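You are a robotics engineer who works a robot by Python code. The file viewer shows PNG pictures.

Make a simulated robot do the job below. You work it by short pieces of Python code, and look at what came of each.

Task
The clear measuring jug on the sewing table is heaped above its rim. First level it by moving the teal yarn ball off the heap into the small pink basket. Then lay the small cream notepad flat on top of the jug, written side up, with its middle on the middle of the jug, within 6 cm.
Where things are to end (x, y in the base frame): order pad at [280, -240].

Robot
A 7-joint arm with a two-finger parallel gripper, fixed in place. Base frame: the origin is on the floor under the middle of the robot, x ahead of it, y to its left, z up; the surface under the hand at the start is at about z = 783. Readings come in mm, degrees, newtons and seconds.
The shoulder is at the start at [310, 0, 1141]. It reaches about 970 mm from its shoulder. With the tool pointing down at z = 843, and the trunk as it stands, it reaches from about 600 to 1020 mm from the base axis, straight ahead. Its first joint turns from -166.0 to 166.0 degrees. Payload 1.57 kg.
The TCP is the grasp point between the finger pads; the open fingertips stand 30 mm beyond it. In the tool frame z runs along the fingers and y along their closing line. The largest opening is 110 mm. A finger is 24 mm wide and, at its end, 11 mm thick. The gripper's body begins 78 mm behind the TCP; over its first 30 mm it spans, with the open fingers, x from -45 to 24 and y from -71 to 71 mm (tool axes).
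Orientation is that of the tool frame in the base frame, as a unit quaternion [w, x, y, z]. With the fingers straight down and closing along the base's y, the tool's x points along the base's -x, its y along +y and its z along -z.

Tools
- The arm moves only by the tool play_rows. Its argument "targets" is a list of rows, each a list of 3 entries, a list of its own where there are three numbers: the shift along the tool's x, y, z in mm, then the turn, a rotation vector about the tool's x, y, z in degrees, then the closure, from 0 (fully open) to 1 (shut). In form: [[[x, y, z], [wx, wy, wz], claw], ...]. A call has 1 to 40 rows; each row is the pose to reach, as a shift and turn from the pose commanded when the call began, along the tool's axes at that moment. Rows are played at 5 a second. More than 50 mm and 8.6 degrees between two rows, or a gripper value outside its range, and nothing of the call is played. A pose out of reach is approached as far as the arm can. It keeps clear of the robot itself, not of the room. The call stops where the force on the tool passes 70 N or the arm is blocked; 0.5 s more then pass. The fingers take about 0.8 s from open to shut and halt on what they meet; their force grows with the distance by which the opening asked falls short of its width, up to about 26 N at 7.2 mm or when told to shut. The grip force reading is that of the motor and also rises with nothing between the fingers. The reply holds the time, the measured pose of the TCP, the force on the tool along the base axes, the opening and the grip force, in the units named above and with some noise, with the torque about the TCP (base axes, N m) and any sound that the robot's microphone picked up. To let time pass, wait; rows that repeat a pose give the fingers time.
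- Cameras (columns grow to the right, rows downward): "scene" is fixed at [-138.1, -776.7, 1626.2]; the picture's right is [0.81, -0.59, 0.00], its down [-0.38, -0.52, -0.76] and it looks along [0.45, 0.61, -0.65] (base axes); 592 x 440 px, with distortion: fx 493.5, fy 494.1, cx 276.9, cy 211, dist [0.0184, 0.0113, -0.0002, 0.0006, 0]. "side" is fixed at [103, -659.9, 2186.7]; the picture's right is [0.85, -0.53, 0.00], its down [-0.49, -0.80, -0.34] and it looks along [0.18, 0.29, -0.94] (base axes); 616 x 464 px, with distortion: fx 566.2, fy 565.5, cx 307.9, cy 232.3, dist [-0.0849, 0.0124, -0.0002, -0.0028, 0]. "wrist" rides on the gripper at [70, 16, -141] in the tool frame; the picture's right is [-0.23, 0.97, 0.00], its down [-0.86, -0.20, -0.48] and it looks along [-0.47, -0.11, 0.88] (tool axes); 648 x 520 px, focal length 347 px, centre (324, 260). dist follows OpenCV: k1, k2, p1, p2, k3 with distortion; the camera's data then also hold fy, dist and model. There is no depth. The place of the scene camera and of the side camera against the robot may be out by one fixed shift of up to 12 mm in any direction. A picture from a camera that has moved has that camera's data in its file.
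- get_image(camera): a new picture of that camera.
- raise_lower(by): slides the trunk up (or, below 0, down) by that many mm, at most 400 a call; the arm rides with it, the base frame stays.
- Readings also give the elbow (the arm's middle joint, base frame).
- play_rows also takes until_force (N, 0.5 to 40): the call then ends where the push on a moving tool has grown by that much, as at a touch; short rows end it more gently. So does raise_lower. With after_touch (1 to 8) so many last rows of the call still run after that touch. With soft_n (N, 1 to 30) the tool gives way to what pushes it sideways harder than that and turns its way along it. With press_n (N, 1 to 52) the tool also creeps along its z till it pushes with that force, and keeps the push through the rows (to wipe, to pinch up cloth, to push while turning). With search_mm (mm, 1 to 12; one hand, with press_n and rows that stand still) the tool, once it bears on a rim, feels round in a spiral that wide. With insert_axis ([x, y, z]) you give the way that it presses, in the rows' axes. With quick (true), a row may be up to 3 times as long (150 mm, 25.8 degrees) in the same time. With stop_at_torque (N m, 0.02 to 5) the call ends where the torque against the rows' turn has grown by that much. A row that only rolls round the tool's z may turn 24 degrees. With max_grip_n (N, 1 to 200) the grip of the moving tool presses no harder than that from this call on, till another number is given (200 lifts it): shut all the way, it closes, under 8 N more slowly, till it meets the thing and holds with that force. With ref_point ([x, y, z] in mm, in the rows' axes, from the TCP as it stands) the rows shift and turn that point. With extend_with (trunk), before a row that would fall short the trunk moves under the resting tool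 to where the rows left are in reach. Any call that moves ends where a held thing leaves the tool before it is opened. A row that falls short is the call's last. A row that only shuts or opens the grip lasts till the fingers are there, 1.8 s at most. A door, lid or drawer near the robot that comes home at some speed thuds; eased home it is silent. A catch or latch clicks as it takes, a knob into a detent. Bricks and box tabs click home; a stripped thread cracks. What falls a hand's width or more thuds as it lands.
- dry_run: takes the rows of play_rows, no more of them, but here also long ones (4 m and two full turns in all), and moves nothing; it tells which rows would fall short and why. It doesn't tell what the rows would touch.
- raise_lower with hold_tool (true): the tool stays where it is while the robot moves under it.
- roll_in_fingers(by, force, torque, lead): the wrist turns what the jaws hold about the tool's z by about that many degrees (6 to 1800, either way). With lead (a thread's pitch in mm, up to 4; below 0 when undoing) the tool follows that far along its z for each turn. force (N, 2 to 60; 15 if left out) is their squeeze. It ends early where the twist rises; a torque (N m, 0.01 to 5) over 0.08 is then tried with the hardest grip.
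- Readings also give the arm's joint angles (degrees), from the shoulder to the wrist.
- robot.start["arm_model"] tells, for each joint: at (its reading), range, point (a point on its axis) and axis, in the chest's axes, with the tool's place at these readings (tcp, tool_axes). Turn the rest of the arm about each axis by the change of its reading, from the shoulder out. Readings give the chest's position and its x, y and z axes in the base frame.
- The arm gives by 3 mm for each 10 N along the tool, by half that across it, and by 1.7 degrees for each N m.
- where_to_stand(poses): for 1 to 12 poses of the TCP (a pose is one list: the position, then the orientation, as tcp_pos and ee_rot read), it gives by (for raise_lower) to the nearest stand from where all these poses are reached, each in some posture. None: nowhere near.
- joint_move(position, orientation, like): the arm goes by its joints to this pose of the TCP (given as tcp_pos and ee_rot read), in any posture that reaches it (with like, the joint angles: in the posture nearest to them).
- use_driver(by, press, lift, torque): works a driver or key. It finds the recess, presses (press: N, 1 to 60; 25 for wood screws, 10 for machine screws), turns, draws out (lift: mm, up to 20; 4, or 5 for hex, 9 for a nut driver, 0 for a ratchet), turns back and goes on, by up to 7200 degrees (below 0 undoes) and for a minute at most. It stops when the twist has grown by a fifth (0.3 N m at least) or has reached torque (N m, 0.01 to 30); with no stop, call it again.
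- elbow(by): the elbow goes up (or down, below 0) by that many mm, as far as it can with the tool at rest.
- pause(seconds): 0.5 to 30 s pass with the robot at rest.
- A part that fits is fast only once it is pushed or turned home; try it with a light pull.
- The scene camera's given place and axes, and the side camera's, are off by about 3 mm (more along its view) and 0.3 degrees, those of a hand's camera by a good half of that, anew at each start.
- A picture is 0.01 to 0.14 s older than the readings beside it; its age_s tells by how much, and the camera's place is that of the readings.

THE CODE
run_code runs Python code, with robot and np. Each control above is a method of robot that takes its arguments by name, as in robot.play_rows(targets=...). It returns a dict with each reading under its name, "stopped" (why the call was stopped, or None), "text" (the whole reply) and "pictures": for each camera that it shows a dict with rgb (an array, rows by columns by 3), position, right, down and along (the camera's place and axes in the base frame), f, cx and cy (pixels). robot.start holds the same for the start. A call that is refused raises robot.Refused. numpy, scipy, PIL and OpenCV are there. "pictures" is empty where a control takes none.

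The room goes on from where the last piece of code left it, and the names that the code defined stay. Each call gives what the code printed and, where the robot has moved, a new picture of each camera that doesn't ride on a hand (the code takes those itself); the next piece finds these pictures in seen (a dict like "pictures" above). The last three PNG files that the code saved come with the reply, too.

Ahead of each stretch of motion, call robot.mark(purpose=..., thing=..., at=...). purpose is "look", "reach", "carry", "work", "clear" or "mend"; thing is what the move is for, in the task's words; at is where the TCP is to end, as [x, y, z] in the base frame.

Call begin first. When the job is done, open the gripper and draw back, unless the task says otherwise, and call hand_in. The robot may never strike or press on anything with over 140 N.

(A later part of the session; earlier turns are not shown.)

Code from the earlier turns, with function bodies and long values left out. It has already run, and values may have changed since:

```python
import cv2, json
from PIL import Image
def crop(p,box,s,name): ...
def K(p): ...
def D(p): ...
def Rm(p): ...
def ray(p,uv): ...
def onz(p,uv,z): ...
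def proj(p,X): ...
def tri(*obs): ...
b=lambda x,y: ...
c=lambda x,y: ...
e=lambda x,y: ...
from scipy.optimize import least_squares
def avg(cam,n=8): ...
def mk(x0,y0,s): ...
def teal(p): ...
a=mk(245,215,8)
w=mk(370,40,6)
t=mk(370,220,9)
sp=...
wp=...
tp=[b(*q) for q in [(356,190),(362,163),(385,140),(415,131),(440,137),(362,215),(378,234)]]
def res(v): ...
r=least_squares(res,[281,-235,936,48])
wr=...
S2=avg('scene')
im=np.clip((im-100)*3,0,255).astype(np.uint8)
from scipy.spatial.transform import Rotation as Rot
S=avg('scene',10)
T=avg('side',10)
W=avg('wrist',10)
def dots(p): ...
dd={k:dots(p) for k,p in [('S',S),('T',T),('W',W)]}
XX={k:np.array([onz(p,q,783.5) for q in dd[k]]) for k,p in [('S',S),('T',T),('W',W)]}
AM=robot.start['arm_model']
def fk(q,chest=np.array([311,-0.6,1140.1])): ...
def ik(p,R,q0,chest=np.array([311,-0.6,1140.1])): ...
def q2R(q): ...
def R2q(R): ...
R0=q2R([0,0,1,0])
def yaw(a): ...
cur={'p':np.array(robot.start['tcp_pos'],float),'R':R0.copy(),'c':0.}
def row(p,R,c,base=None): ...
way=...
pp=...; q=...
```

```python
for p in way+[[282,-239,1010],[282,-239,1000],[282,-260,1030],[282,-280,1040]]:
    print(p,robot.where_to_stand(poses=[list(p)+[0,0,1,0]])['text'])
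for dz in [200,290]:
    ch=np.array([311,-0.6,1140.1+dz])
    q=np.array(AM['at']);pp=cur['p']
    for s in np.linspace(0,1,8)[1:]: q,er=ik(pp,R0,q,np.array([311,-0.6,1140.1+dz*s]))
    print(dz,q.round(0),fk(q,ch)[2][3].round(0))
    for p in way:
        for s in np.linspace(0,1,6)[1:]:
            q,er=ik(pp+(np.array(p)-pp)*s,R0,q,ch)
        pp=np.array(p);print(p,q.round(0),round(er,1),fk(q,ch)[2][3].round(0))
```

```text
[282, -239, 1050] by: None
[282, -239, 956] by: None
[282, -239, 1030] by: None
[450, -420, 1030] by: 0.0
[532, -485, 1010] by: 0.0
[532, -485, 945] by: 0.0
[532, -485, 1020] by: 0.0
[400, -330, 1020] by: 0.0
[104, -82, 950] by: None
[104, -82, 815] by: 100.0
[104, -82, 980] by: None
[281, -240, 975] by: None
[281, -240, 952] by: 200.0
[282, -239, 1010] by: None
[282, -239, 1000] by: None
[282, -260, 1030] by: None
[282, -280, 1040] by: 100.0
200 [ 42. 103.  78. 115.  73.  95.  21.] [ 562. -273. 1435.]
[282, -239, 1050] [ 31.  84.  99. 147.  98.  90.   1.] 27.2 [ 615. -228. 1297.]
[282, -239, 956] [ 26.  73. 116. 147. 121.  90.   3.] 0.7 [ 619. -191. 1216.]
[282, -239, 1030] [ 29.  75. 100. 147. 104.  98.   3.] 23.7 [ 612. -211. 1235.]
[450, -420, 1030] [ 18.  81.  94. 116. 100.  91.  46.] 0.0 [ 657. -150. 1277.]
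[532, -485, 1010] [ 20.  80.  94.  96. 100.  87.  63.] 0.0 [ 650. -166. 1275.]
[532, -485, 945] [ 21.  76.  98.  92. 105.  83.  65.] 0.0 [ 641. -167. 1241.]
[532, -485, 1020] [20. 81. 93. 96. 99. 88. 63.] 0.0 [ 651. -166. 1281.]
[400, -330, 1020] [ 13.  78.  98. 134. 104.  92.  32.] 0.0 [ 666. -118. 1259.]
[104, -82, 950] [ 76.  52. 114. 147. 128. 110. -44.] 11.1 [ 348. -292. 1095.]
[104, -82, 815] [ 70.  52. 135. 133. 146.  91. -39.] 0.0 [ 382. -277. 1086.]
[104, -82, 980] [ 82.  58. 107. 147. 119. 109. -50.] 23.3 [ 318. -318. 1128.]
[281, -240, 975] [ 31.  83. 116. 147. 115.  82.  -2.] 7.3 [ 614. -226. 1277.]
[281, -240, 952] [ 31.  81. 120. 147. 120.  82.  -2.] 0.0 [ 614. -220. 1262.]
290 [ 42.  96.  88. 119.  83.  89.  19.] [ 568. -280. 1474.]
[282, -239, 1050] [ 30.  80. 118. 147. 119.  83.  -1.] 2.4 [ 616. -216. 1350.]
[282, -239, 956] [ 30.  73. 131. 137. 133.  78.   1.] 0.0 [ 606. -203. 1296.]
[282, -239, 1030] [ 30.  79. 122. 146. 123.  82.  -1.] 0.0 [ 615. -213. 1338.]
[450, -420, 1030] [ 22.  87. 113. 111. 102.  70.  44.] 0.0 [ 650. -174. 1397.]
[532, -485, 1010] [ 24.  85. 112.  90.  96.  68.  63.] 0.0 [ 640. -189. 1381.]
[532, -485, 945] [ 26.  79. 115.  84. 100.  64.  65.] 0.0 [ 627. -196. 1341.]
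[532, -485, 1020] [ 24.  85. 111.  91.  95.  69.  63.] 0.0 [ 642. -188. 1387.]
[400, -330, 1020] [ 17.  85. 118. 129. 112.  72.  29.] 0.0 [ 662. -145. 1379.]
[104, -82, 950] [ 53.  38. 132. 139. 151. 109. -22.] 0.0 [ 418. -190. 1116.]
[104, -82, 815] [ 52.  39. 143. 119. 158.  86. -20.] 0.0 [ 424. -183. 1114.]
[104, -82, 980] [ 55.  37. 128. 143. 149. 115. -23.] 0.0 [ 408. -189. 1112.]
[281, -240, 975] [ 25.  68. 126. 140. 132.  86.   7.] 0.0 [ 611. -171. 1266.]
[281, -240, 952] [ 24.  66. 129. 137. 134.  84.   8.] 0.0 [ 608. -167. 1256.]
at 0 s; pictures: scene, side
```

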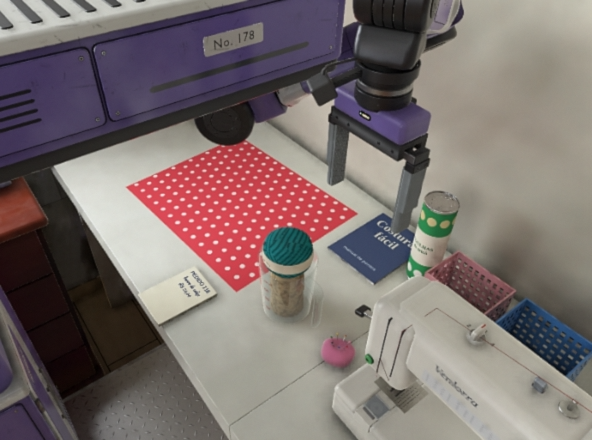

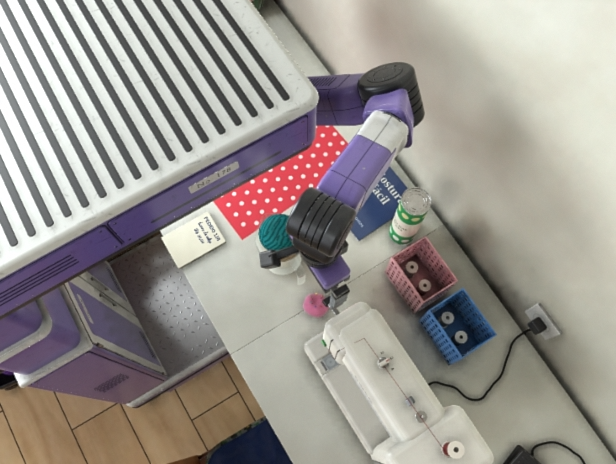

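```python
def onx(p,uv,x):
    o,d=ray(p,uv); return o+d*(x-o[0])/d[0]
for x in [690,720,760]:
    X=onx(T,(540,323),x);print(X,proj(W,X),proj(S,X))
crop(T,(480,280,580,400),8,'a.png')
crop(W,(0,280,140,440),6,'b.png')
from scipy.ndimage import map_coordinates
def ortho(p,x0,x1,y0,y1,z,s=4):
    xs=np.arange(x0,x1,1/s);ys=np.arange(y1,y0,-1/s)
    X,Y=np.meshgrid(xs,ys);uv=proj(p,np.c_[X.ravel(),Y.ravel(),np.full(X.size,z)]).reshape(X.shape+(2,)).astype(np.float32)
    im=cv2.remap(p['rgb'],uv[...,0],uv[...,1],cv2.INTER_CUBIC)
    for x in range(int(np.ceil(x0/10))*10,int(x1),10):
        cv2.line(im,(int((x-x0)*s),0),(int((x-x0)*s),8),(0,0,255),1)
        if x%20==0: cv2.putText(im,str(x),(int((x-x0)*s)-12,22),0,.4,(0,0,255),1)
    for y in range(int(np.ceil(y0/10))*10,int(y1),10):
        cv2.line(im,(0,int((y1-y)*s)),(8,int((y1-y)*s)),(0,0,255),1)
        if y%20==0: cv2.putText(im,str(y),(10,int((y1-y)*s)+4),0,.4,(0,0,255),1)
    return im
Image.fromarray(np.hstack([ortho(p,465,605,-570,-400,909,3) for p in (S,T,W)])).save('c.png')
```

```text
[ 690.   -736.77  903.48] [[220.27 396.69]] [[650.18 332.88]]
[ 720.  -740.7  837.9] [[231.62 381.28]] [[642.78 347.78]]
[ 760.   -745.94  750.46] [[243.75 364.81]] [[634.2  365.14]]
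at 0 s; pictures: a.png, b.png, c.png
```

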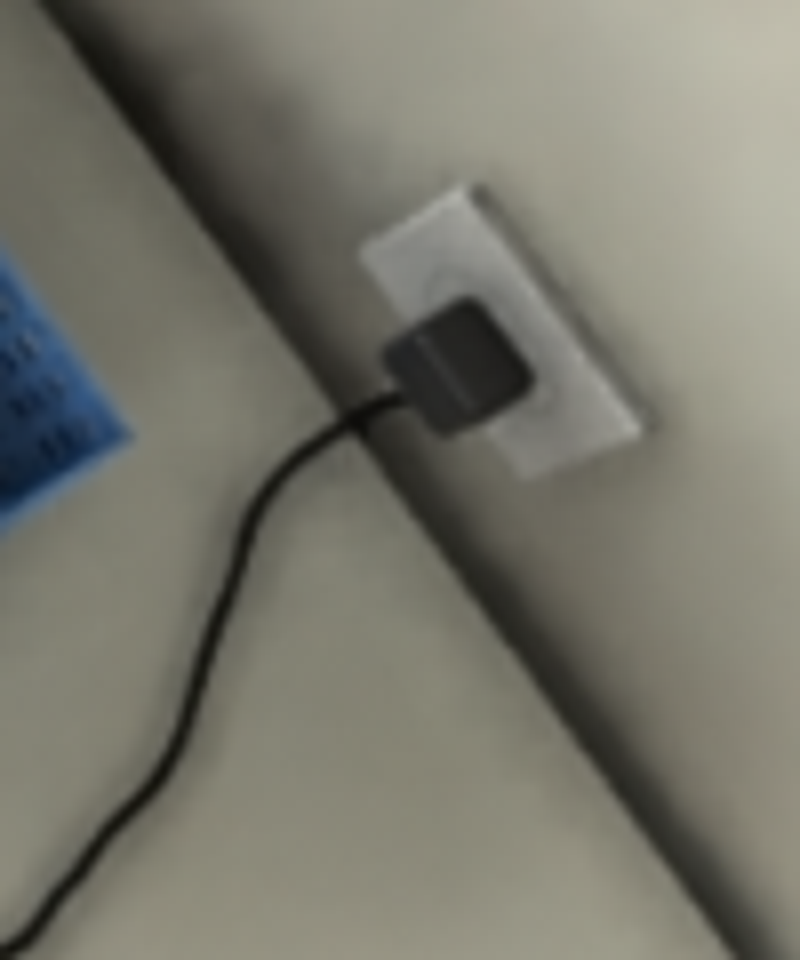

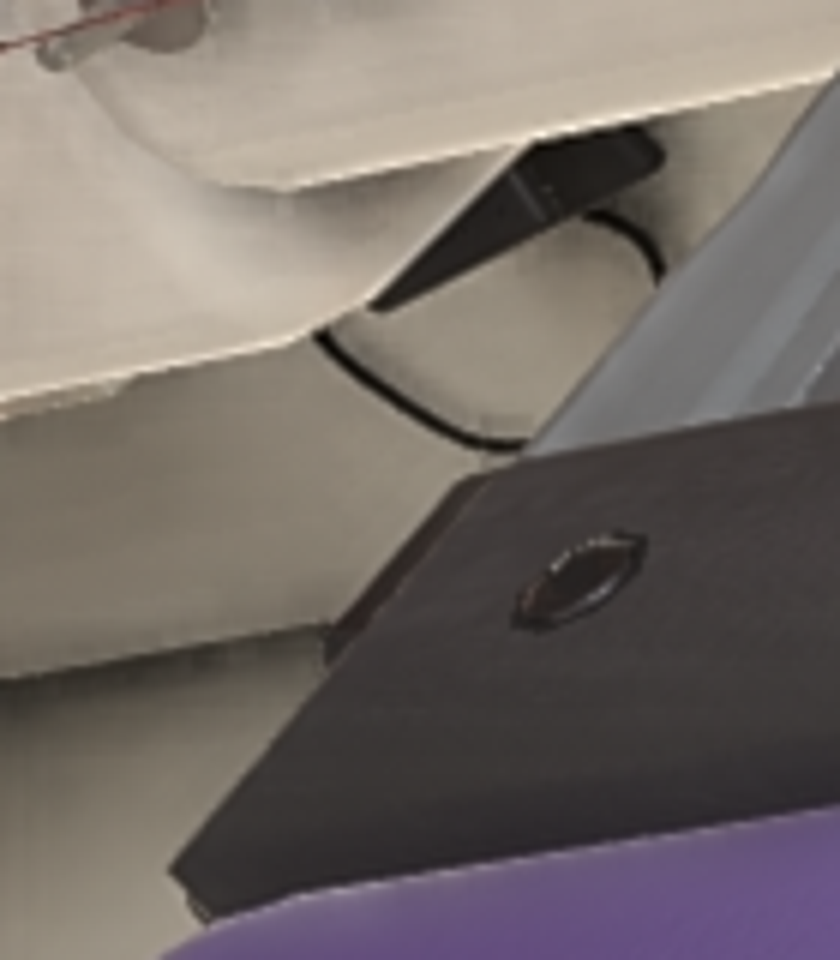

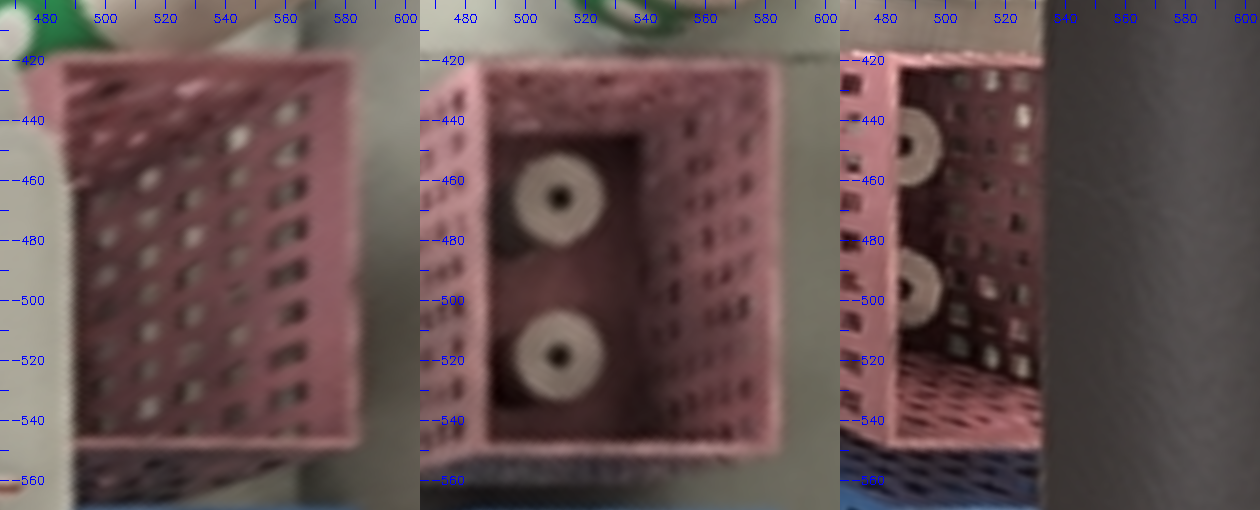

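```python
S0,T0,W0=S,T,W
robot.mark(purpose='reach',thing='teal yarn ball',at=[282,-239,958])
r=robot.raise_lower(by=290,hold_tool=True)
print(r['text'])
cur['p']=np.array(r['tcp_pos'],float)
way=[[270,-340,1100],[282,-270,1035],[282,-239,1020],[282,-239,958],[282,-239,1010],[400,-350,1020],[532,-485,1000],[532,-485,945],[532,-485,1010],[400,-370,1020],[200,-200,980],[104,-82,900],[104,-82,815],[104,-82,965],[281,-240,970],[281,-240,952]]
print(robot.dry_run(targets=[row(p,R0,0) for p in way])['text'])
```

```text
time_s: 4.8
tcp_pos: [262.1, -427.1, 1228.6]
ee_rot: [0.0, 0.0, 1.0, 0.001]
force: [0.0, 0.2, -0.2]
moment: [-0.01, 0.0, -0.01]
width: 110.2
gripper_force: 0.0
joint angles: [41.5, 96.5, 87.7, 119.1, 83.2, 88.9, 19.3]
elbow: [569.3, -279.7, 1475.2]
trunk travel left (down, up): [-606.0, 4.0]
chest position: [310.6, -1.2, 1429.8]
chest axes: [[1.0, 0.0, -0.0004], [0.0, 1.0, 0.0007], [0.0004, -0.0007, 1.0]]
every row is in reach
at 5 s; pictures: scene, side
```

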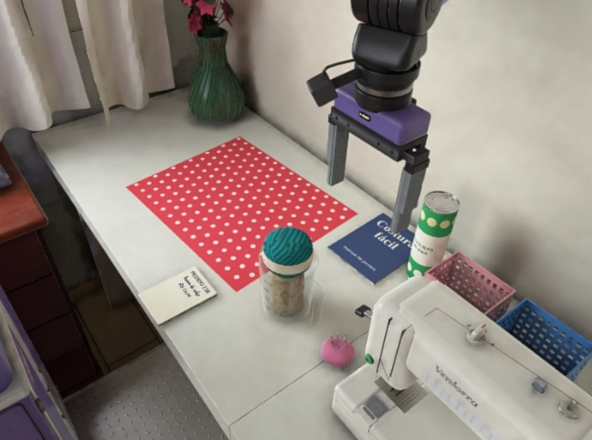

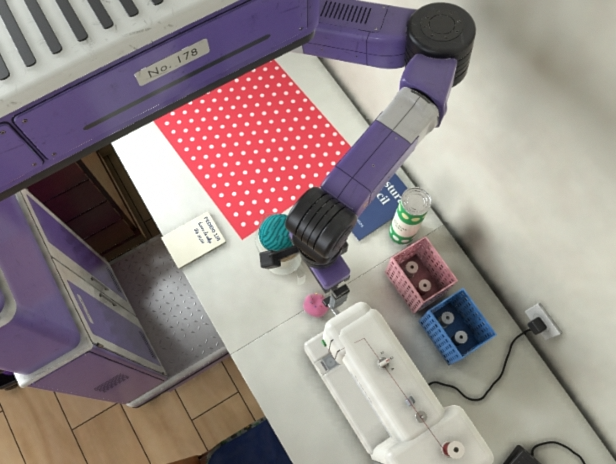

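```python
ch=np.array(r['chest position']);qn=np.array(r['joint angles'])
S=avg('scene');
im=(255*(S['rgb'][0:300,0:260]/255.)**.55).astype(np.uint8)
Image.fromarray(im).resize((1040,1200),Image.BICUBIC).save('a.png')
def sim(q,p0,ways,R=R0,verbose=True):
    pp=np.array(p0,float);mx=0
    for p in ways:
        for s in np.linspace(0,1,8)[1:]:
            q,er=ik(pp+(np.array(p)-pp)*s,R,q,ch); mx=max(mx,fk(q,ch)[2][3][0])
        pp=np.array(p,float)
        if verbose: print(p,q.round(0),round(er,1),fk(q,ch)[2][3].round(0))
    return q,mx
pre=[282,-262,1035]
q1,_=sim(qn,cur['p'],[pre])
for j1 in [45,55,62]:
    lo,hi=np.array(AM['range']).T
    def f(q):
        x,Rr,_=fk(q,ch); return np.r_[x-pre,300*Rot.from_matrix(Rr@R0.T).as_rotvec(),q[0]-j1]
    q=least_squares(f,q1,bounds=(lo,hi)).x
    print('==',q.round(1),fk(q,ch)[2][3].round(0))
    print(sim(q,pre,way[2:])[1])
```

```text
[282, -262, 1035] [ 31.  80. 119. 143. 119.  81.   1.] 0.0 [ 613. -220. 1347.]
== [ 45.  100.4 131.3 142.9 118.9  57.6 -12.5] [ 559. -289. 1475.]
[282, -239, 1020] [ 45.  97. 134. 145. 125.  60. -16.] 0.0 [ 562. -289. 1450.]
[282, -239, 958] [ 46.  89. 140. 138. 133.  60. -16.] 0.0 [ 559. -290. 1393.]
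[282, -239, 1010] [ 45.  95. 135. 144. 126.  60. -16.] 0.0 [ 562. -289. 1440.]
[400, -350, 1020] [ 37. 108. 137. 126. 104.  42.  19.] 0.0 [ 593. -243. 1522.]
[532, -485, 1000] [ 34.  99. 133.  90.  78.  48.  64.] 0.0 [ 610. -238. 1464.]
[532, -485, 945] [ 36.  93. 135.  84.  80.  45.  65.] 0.0 [ 603. -248. 1422.]
[532, -485, 1010] [ 34. 100. 132.  90.  77.  48.  64.] 0.0 [ 610. -235. 1471.]
[400, -370, 1020] [ 36. 106. 135. 122. 100.  44.  24.] 0.0 [ 595. -244. 1512.]
[200, -200, 980] [ 56.  81. 133. 142. 131.  74. -28.] 0.0 [ 493. -326. 1343.]
[104, -82, 900] [ 75.  56. 136. 132. 144.  86. -44.] 0.0 [ 361. -299. 1195.]
[104, -82, 815] [ 75.  52. 141. 119. 150.  76. -41.] 0.0 [ 358. -279. 1171.]
[104, -82, 965] [ 76.  58. 128. 141. 138.  94. -47.] 0.0 [ 356. -311. 1211.]
[281, -240, 970] [ 45.  89. 139. 139. 131.  61. -15.] 0.0 [ 563. -287. 1398.]
[281, -240, 952] [ 45.  87. 140. 137. 133.  61. -15.] 0.0 [ 561. -286. 1383.]
610.4499312527839
== [ 55.  109.7 140.6 142.9 122.2  44.9 -22.1] [ 502. -317. 1532.]
[282, -239, 1020] [ 54. 105. 142. 145. 128.  49. -26.] 0.0 [ 511. -319. 1502.]
[282, -239, 958] [ 55.  95. 147. 138. 136.  51. -27.] 0.0 [ 513. -326. 1436.]
[282, -239, 1010] [ 54. 104. 143. 144. 130.  50. -27.] 0.0 [ 512. -321. 1491.]
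[400, -350, 1020] [ 45. 114. 147. 126. 103.  31.  15.] 0.0 [ 550. -271. 1558.]
[532, -485, 1000] [ 38. 102. 139.  90.  71.  43.  66.] 0.0 [ 594. -252. 1484.]
[532, -485, 945] [ 40.  96. 142.  84.  74.  40.  66.] 0.0 [ 589. -263. 1440.]
[532, -485, 1010] [ 37. 103. 138.  90.  71.  43.  67.] 0.0 [ 595. -250. 1491.]
[400, -370, 1020] [ 43. 112. 143. 122.  98.  34.  21.] 0.0 [ 560. -268. 1546.]
[200, -200, 980] [ 61.  85. 136. 142. 131.  68. -33.] 0.0 [ 470. -344. 1372.]
[104, -82, 900] [ 80.  60. 136. 132. 143.  83. -49.] 0.0 [ 339. -317. 1217.]
[104, -82, 815] [ 81.  55. 142. 119. 148.  73. -46.] 0.0 [ 336. -296. 1187.]
[104, -82, 965] [ 81.  63. 129. 141. 136.  90. -52.] 0.0 [ 334. -331. 1238.]
[281, -240, 970] [ 50.  94. 142. 139. 132.  56. -21.] 0.0 [ 538. -308. 1425.]
[281, -240, 952] [ 50.  91. 144. 137. 134.  56. -21.] 0.0 [ 537. -308. 1408.]
595.0448064422819
== [ 61.8 114.3 147.  142.9 125.9  37.8 -29.3] [ 462. -328. 1559.]
[282, -239, 1020] [ 60. 109. 147. 145. 132.  44. -33.] 0.0 [ 478. -332. 1526.]
[282, -239, 958] [ 55.  96. 147. 138. 136.  51. -27.] 0.0 [ 513. -326. 1436.]
[282, -239, 1010] [ 54. 104. 143. 144. 130.  50. -27.] 0.0 [ 511. -321. 1491.]
[400, -350, 1020] [ 45. 114. 147. 126. 103.  31.  15.] 0.0 [ 550. -271. 1558.]
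[532, -485, 1000] [ 38. 102. 139.  90.  71.  43.  66.] 0.0 [ 594. -252. 1484.]
[532, -485, 945] [ 40.  96. 142.  84.  74.  40.  66.] 0.0 [ 589. -263. 1440.]
[532, -485, 1010] [ 37. 103. 138.  90.  71.  43.  67.] 0.0 [ 595. -250. 1491.]
[400, -370, 1020] [ 43. 112. 143. 122.  98.  34.  21.] 0.0 [ 560. -268. 1546.]
[200, -200, 980] [ 61.  85. 136. 142. 131.  68. -33.] 0.0 [ 470. -344. 1372.]
[104, -82, 900] [ 80.  60. 136. 132. 143.  83. -49.] 0.0 [ 339. -317. 1217.]
[104, -82, 815] [ 81.  55. 142. 119. 148.  73. -46.] 0.0 [ 336. -296. 1187.]
[104, -82, 965] [ 81.  63. 129. 141. 136.  90. -52.] 0.0 [ 334. -331. 1238.]
[281, -240, 970] [ 50.  94. 142. 139. 132.  56. -21.] 0.0 [ 538. -308. 1425.]
[281, -240, 952] [ 50.  91. 144. 137. 134.  56. -21.] 0.0 [ 537. -308. 1408.]
595.0448027120779
at 5 s; pictures: a.png
```

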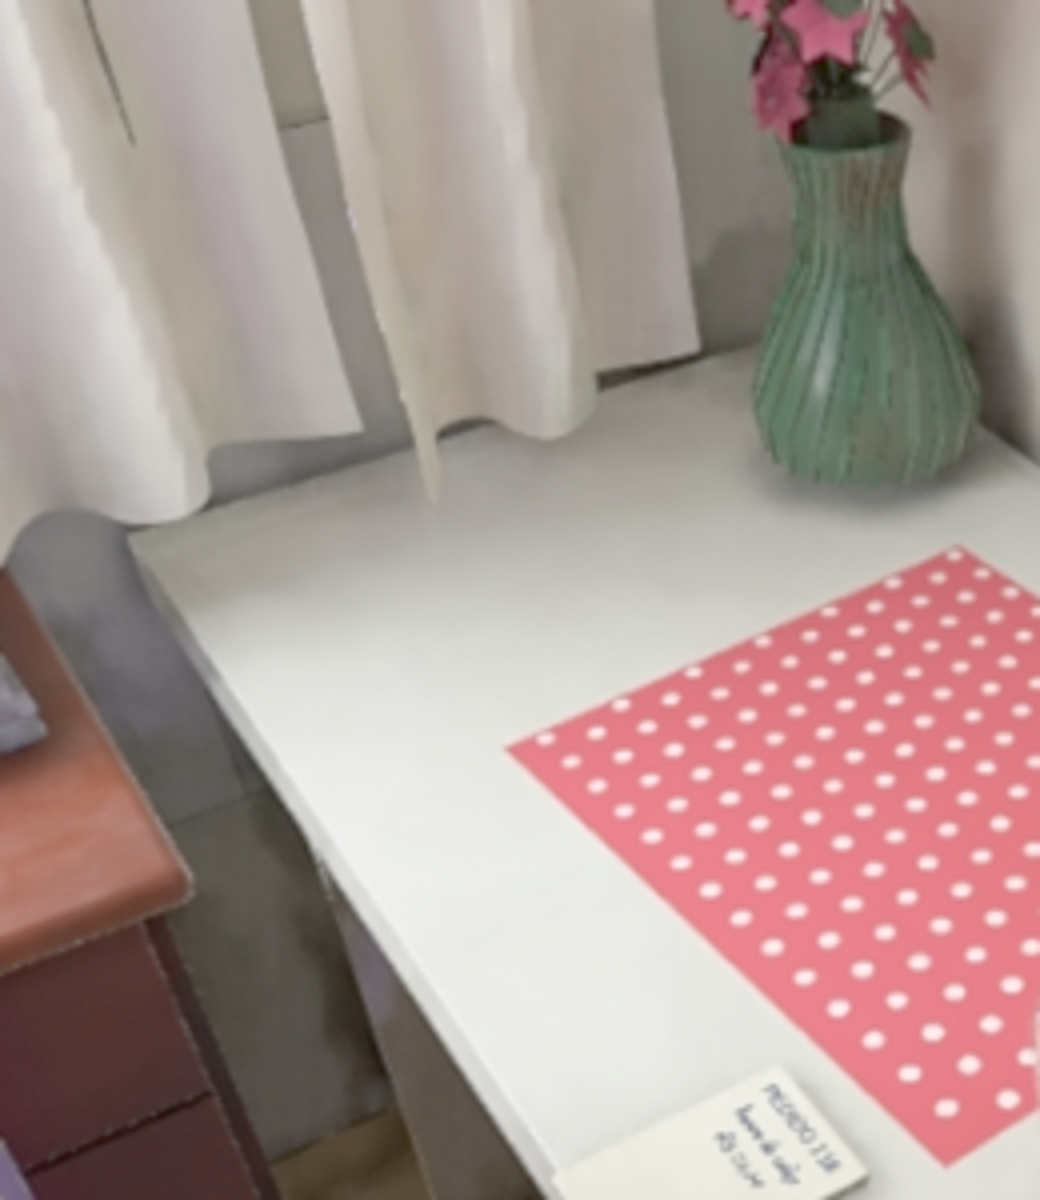

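```python
pre=np.array([282,-255,1042.])
def f(q):
    x,Rr,_=fk(q,ch); return np.r_[x-pre,300*Rot.from_matrix(Rr@R0.T).as_rotvec(),q[0]-49]
ql=least_squares(f,q1,bounds=(lo,hi)).x
print(ql)
path=np.array([fk(qn+(ql-qn)*s,ch)[0] for s in np.linspace(0,1,9)]);print(path)
assert path[:,2].min()>1035 and path[:,1].min()>-435
r=robot.joint_move(position=pre.tolist(),orientation=[0,0,1,0],like=ql.tolist())
print(r['text'])
W=avg('wrist',5)
crop(W,(0,0,648,520),2,'c.png')
```

```text
[ 49.   105.57 134.83 144.53 120.14  52.19 -17.59]
[[ 262.29 -427.71 1230.32]
 [ 259.28 -420.16 1197.8 ]
 [ 258.16 -408.73 1167.09]
 [ 258.71 -393.28 1138.51]
 [ 260.79 -373.68 1112.42]
 [ 264.3  -349.9  1089.22]
 [ 269.12 -322.02 1069.39]
 [ 275.1  -290.26 1053.47]
 [ 282.   -255.   1042.  ]]
time_s: 7.4
tcp_pos: [282.3, -255.5, 1042.0]
ee_rot: [0.001, 0.0, 1.0, 0.001]
force: [-1.3, -0.2, 0.3]
moment: [-0.02, -0.03, -0.02]
width: 110.2
gripper_force: 0.0
joint angles: [47.1, 103.5, 132.7, 144.5, 119.1, 55.2, -15.5]
elbow: [546.2, -294.1, 1495.0]
trunk travel left (down, up): [-606.0, 4.0]
chest position: [308.6, -0.2, 1430.7]
chest axes: [[1.0, 0.0, -0.0004], [0.0, 1.0, 0.0006], [0.0004, -0.0006, 1.0]]
at 7 s; pictures: scene, side, c.png
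```

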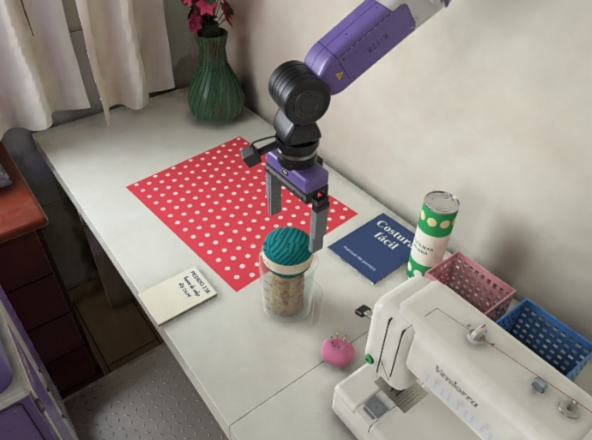

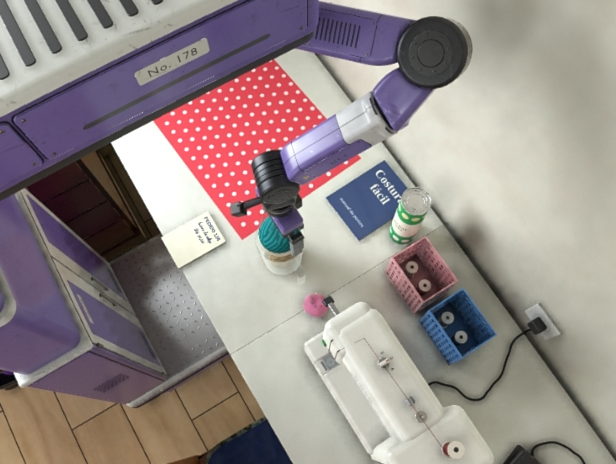

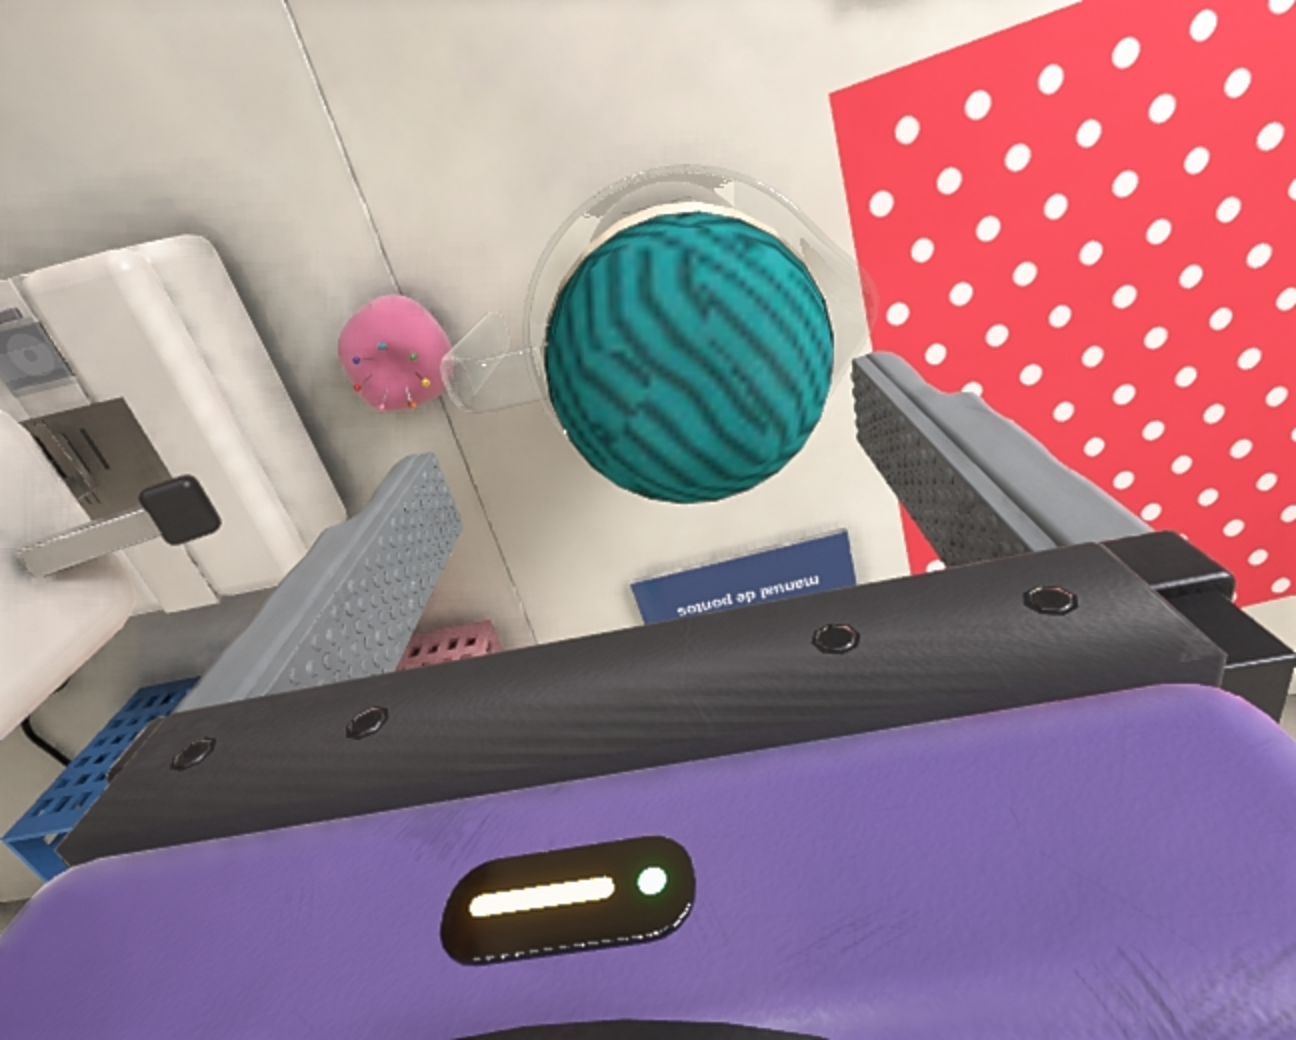

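```python
W1=W
ct=teal(W1); ct=ct[ct[:,1]>165]; cc=np.array([344.5,178]); ct=ct+0.5*(ct-cc)/np.linalg.norm(ct-cc,axis=1)[:,None]
def fit(sets):
    def res(v):
        return [np.linalg.norm(np.cross(v[:3]-ray(p,uv)[0],ray(p,uv)[1]))-v[3] for p,pts in sets for uv in pts]
    r=least_squares(res,[281,-235,936,48]);print(r.x,np.round(r.fun,1))
fit([(W1,ct[::10]),(W0,wp)])
fit([(W1,ct[::10]),(W0,wp),(S0,sp)])
wr1=[c(*q) for q in [(525,325),(533,275),(560,225),(600,190),(645,170),(690,164),(740,171),(530,370),(545,410)]]
def res(v):
    return [np.linalg.norm(onz(p,uv,v[2])[:2]-v[:2])-v[3] for p,pts in [(W0,wr),(W1,wr1)] for uv in pts]
rr=least_squares(res,[280,-240,920,60]);print('rim',rr.x,rr.fun.round(1))
print('cloth',tri((W0,c(1014,78)),(W1,c(829,94))),onz(W1,c(829,94),783.5))
print('spout',tri((W0,w(1036,345)),(W1,c(880,292))))
print('lever',tri((W0,c(647,333)),(W1,c(180,510))))
# fingertips seen by the wrist camera
for uv in [(432,453),(462,523),(852,364),(857,440)]: print(onz(W1,c(*uv),1012))
crop(W1,(200,70,460,260),5,'a.png')
```

```text
[ 279.91 -242.76  947.16   48.37] [ 0.4  0.4 -0.1  0.4 -0.2 -0.2 -0.1 -0.   0.1 -0.2 -0.1 -0.3 -0.8 -0.3
 -0.1 -0.7  0.1  0.3  0.  -0.4 -0.4 -0.  -0.1 -0.5 -0.1 -0.3  0.1  0.5
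  1.2  0.3  0.2  0.4  0.3  0.4]
[ 280.16 -242.36  942.12   49.93] [-0.3 -0.1 -0.4  0.2 -0.2 -0.1  0.2  0.4  0.7  0.4  0.5  0.3 -0.2  0.2
  0.3 -0.4  0.3  0.3 -0.2 -0.7 -0.9 -0.8 -1.  -1.7 -0.8 -0.5  0.3  0.9
  1.7  0.9  0.5  0.4 -0.2 -0.6 -0.9  0.   0.8  0.9  0.4 -0.1 -0.3 -0.7
 -1.3  0.4  0.7 -0.1  1. ]
rim [ 279.8  -242.79  925.03   59.72] [-0.5  0.1 -0.3 -0.4 -0.8 -1.1 -0.5 -0.3 -1.2 -0.3 -0.4  0.7  0.5 -0.2
  0.5  1.   0.9  0.9  0.8  1.2 -0.4 -0.2]
cloth (array([ 212.7, -149.6,  784.8]), [0.8, 0.8]) [ 211.93 -149.16  783.5 ]
spout (array([ 278.2, -168.7,  919.9]), [0.0, 0.0])
lever (array([ 288.7, -436.4,  957.3]), [0.7, 0.7])
[ 269.41 -314.03 1012.  ]
[ 291.52 -313.8  1012.  ]
[ 270.89 -201.98 1012.  ]
[ 291.84 -202.57 1012.  ]
at 7 s; pictures: a.png
```

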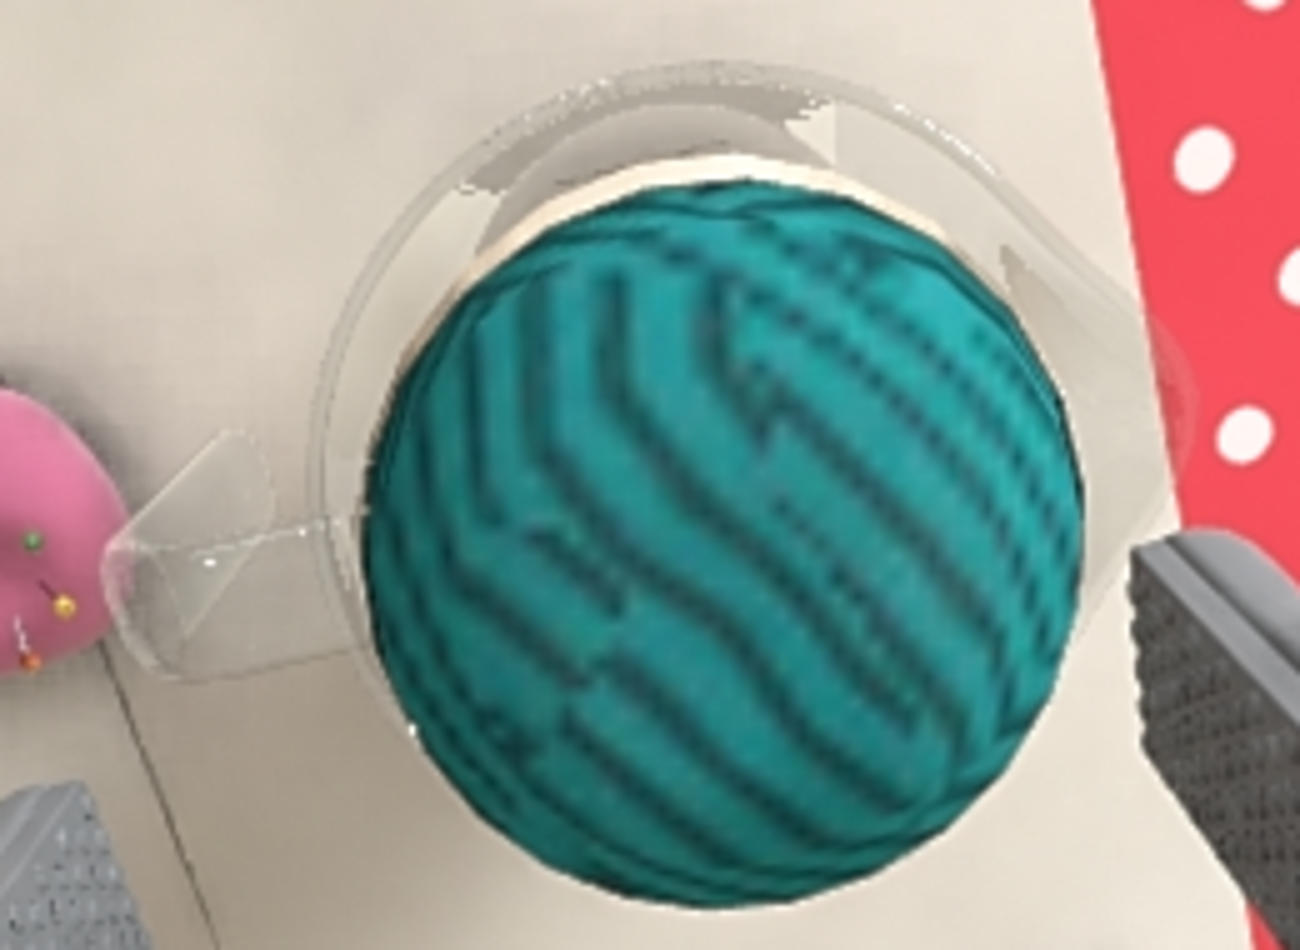

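```python
def oncyl(p,uv,cxy,rad):
    o,d=ray(p,uv);m=o[:2]-cxy;A=d[:2]@d[:2];B=2*m@d[:2];C=m@m-rad**2
    return o+d*(-B-np.sqrt(B*B-4*A*C))/(2*A)
print('band',oncyl(S0,a(350,405),np.array([280,-239.5]),49.5),oncyl(S0,a(350,473),np.array([280,-239.5]),49.5))
print('rim glint',oncyl(S0,a(245,517),np.array([280,-239.5]),59))
cur['p']=pre.copy()
def play(ps,cs=None,Rs=None,**kw):
    n=len(ps)
    cs=[cur['c']]*n if cs is None else (list(cs) if np.ndim(cs) else [cs]*n)
    Rs=[cur['R']]*n if Rs is None else Rs
    r=robot.play_rows(targets=[row(p,R,k) for p,R,k in zip(ps,Rs,cs)],**kw)
    if r['stopped']: cur['p']=np.array(r['tcp_pos'],float);cur['R']=q2R(r['ee_rot'])
    else: cur['p']=np.array(ps[-1],float);cur['R']=Rs[-1]
    cur['c']=cs[-1]
    print('stopped:',r['stopped']);print(r['text']);return r
from scipy.special import comb
def bez(ctrl,n,ease=True):
    ctrl=np.array(ctrl,float);m=len(ctrl)-1;u=np.linspace(0,1,400)
    B=sum(comb(m,i)*(u**i*(1-u)**(m-i))[:,None]*ctrl[i] for i in range(m+1))
    L=np.r_[0,np.cumsum(np.linalg.norm(np.diff(B,axis=0),axis=1))]
    s=np.linspace(0,1,n+1)[1:]
    if ease: s=0.3*s+0.7*(0.5-0.5*np.cos(np.pi*s))
    return np.c_[[np.interp(s*L[-1],L,B[:,k]) for k in range(3)]].T
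G=np.array([281.3,-240,961])
ps=np.array([[282,-251,1036],[281.5,-245,1026],[281.3,-241,1012],[281.3,-240,997],[281.3,-240,984],[281.3,-240,973],[281.3,-240,965],G])
print(robot.dry_run(targets=[row(p,R0,0) for p in ps])['text'])
robot.mark(purpose='reach',thing='teal yarn ball',at=G.tolist())
r=play(ps)
W=avg('wrist',3);crop(W,(0,0,648,520),2,'c.png')
S=avg('scene',4);crop(S,(235,195,345,335),7,'a.png')
```

```text
band [ 251.94 -280.28  954.67] [ 252.22 -280.47  931.43]
rim glint [ 229.36 -269.77  921.47]
every row is in reach
stopped: None
time_s: 9.3
tcp_pos: [282.3, -239.3, 961.3]
ee_rot: [0.001, 0.0, 1.0, 0.001]
force: [0.5, -0.1, 0.3]
moment: [0.01, 0.01, 0.0]
width: 110.2
gripper_force: 0.1
joint angles: [43.3, 86.8, 138.1, 138.1, 131.3, 63.1, -13.1]
elbow: [567.8, -279.0, 1381.8]
joints allow a turn about the tool's z of: [200.0, -220.0]
trunk travel left (down, up): [-606.0, 4.0]
chest position: [308.7, -0.2, 1430.6]
chest axes: [[1.0, 0.0, -0.0004], [0.0, 1.0, 0.0005], [0.0004, -0.0005, 1.0]]
at 9 s; pictures: scene, side, c.png, a.png
```

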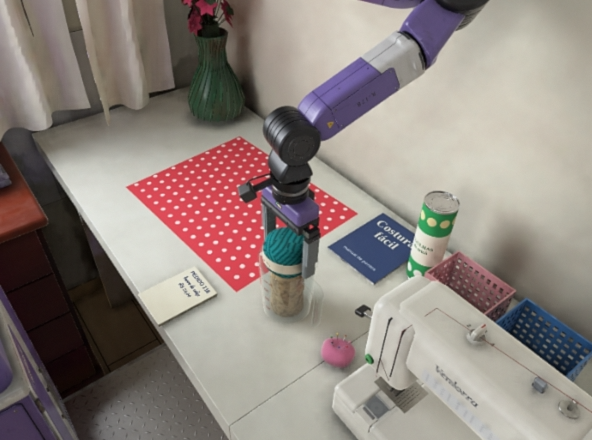

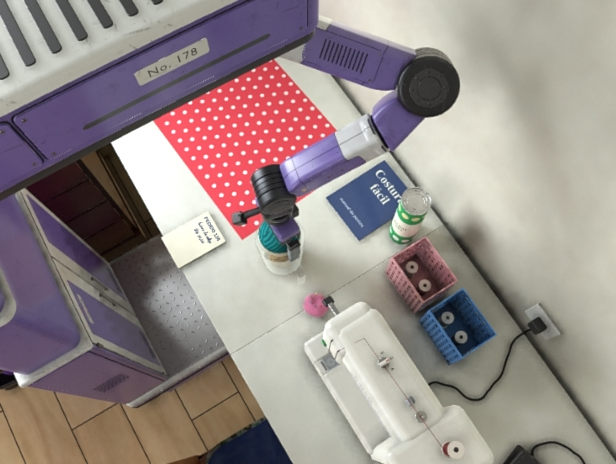

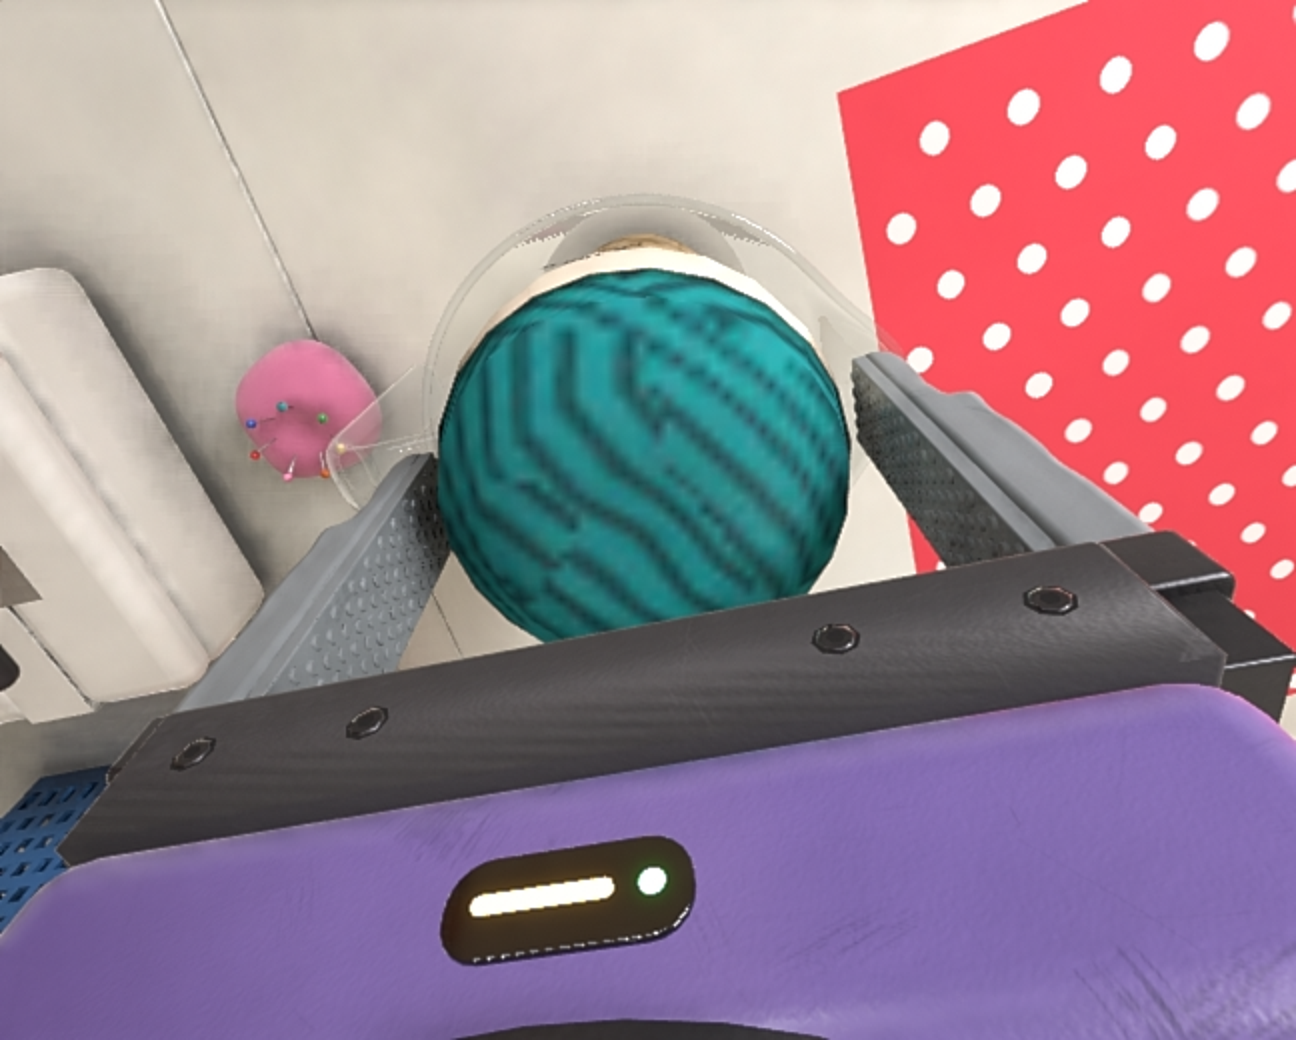

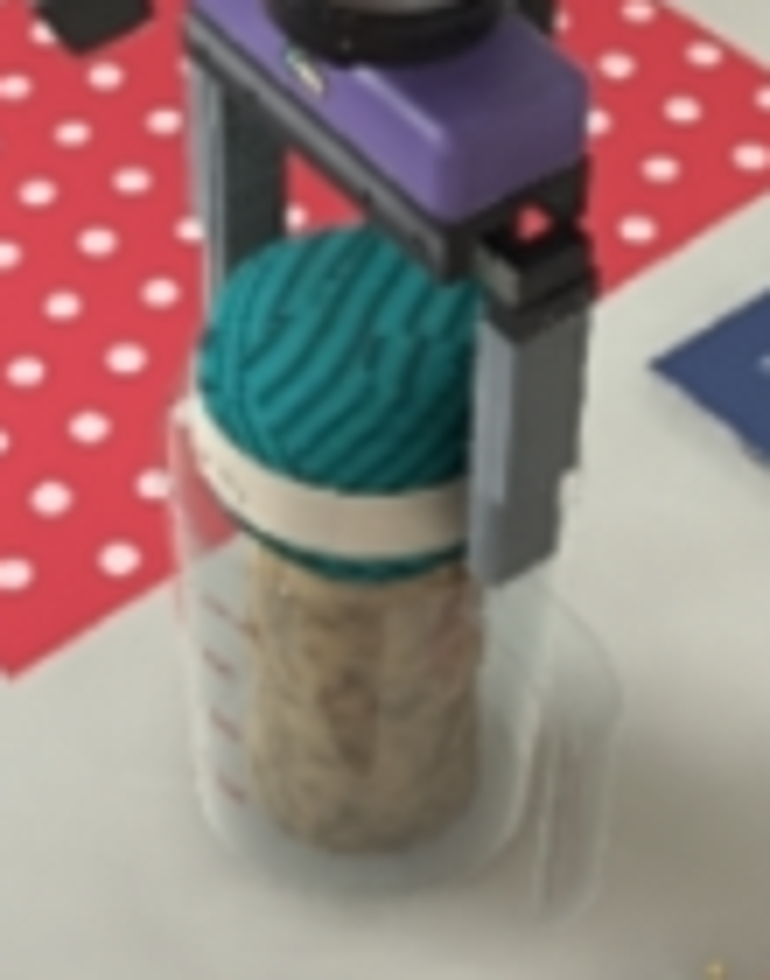

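```python
W2=W
r=play([G],cs=1.0,max_grip_n=10)
W=avg('wrist',3);crop(W,(150,60,500,340),3,'c.png')
```

```text
stopped: None
time_s: 11.8
tcp_pos: [281.7, -240.9, 960.6]
ee_rot: [0.0, 0.0, 1.0, 0.0]
force: [0.2, 0.3, -1.1]
mean force: [-0.21, 0.1, 0.13]
moment: [0.03, 0.0, 0.02]
width: 82.2
gripper_force: 6.5
joint angles: [43.1, 86.9, 138.1, 138.1, 131.5, 63.0, -13.0]
elbow: [569.7, -277.9, 1382.5]
joints allow a turn about the tool's z of: [200.0, -220.0]
trunk travel left (down, up): [-606.0, 4.0]
chest position: [308.6, -0.1, 1430.6]
chest axes: [[1.0, 0.0, -0.0004], [0.0, 1.0, 0.0005], [0.0004, -0.0005, 1.0]]
at 12 s; pictures: scene, side, c.png
```

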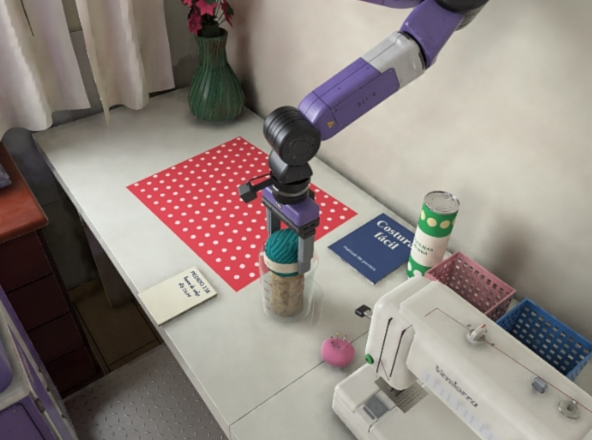

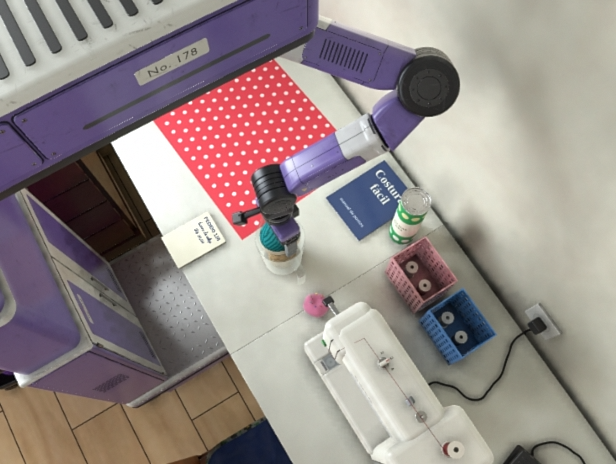

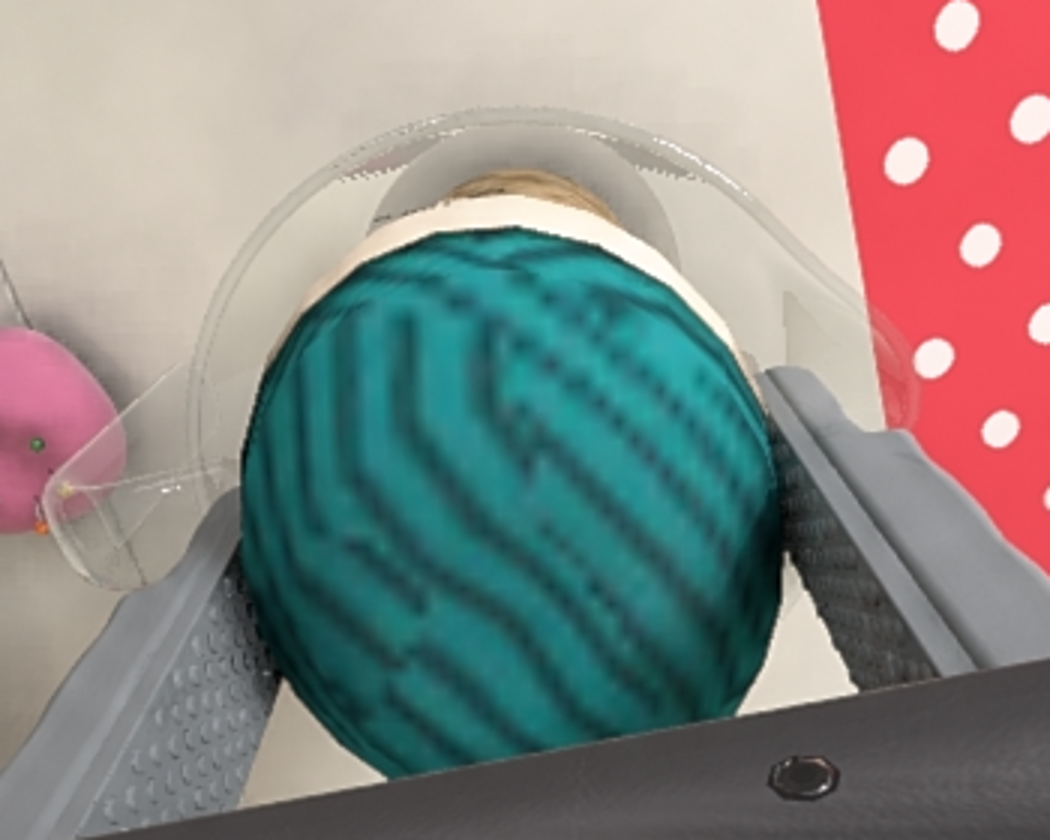

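```python
ct2=teal(W2); cc=np.array([322,232]); ct2=ct2[(ct2[:,1]>215)&(ct2[:,1]<290)]; ct2=ct2+0.5*(ct2-cc)/np.linalg.norm(ct2-cc,axis=1)[:,None]
fit([(W1,ct[::10]),(W2,ct2[::8])])
# finger's near face (x = tcp-12) in the wrist picture
for uv in [(852,364),(866,354),(888,353),(940,392),(972,392),(992,408),(1060,458),(1147,533)]:
    print(uv,onx(W2,c(*uv),282.3-1.4-12)-np.array([282.3-1.4,-239.3-2.6,931.3]))
crop(S0,(320,90,440,240),7,'a.png')
B=np.array([533,-484,1000.])
ps=np.vstack([[G+[0,0,8],G+[0,0,24],G+[0,-1,42],G+[4,-5,57]],bez([G+[4,-5,57],[310,-275,1040],[480,-440,1030],[533,-484,1025],B],14)])
print(np.linalg.norm(np.diff(ps,axis=0),axis=1))
print(sim(np.array(r['joint angles']),G,ps,verbose=False))
print(robot.dry_run(targets=[row(p,R0,1) for p in ps])['text'])
```

```text
[ 278.64 -242.57  951.03   47.58] [ 0.5  0.5  0.   0.5 -0.  -0.   0.1  0.2  0.3 -0.   0.1 -0.1 -0.6 -0.2
 -0.  -0.6  0.1  0.3 -0.  -0.4 -0.4 -0.2 -0.3 -0.5 -0.9 -0.5 -0.4  0.4
  0.3 -0.   0.4 -0.1 -0.2  0.5  0.4  0.3  0.5  0.2  0.1 -0.2 -0.1  0.1]
(852, 364) [-12.    53.5    7.62]
(866, 354) [-12.    58.21   2.68]
(888, 353) [-12.    62.69   5.58]
(940, 392) [-12.    63.89  36.11]
(972, 392) [-12.    68.84  39.58]
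(992, 408) [-12.    68.74  48.88]
(1060, 458) [-12.    69.12  72.3 ]
(1147, 533) [-12.    68.07  95.54]
[16.   18.03 16.03 10.67 16.75 22.35 27.21 31.09 33.79 35.17 35.17 33.79
 31.09 27.21 22.34 16.66 10.32]
(array([ 32.28,  96.86, 129.64,  89.78,  80.9 ,  50.75,  63.68]), np.float64(619.0769060686987))
every row is in reach
at 12 s; pictures: scene, side, a.png
```

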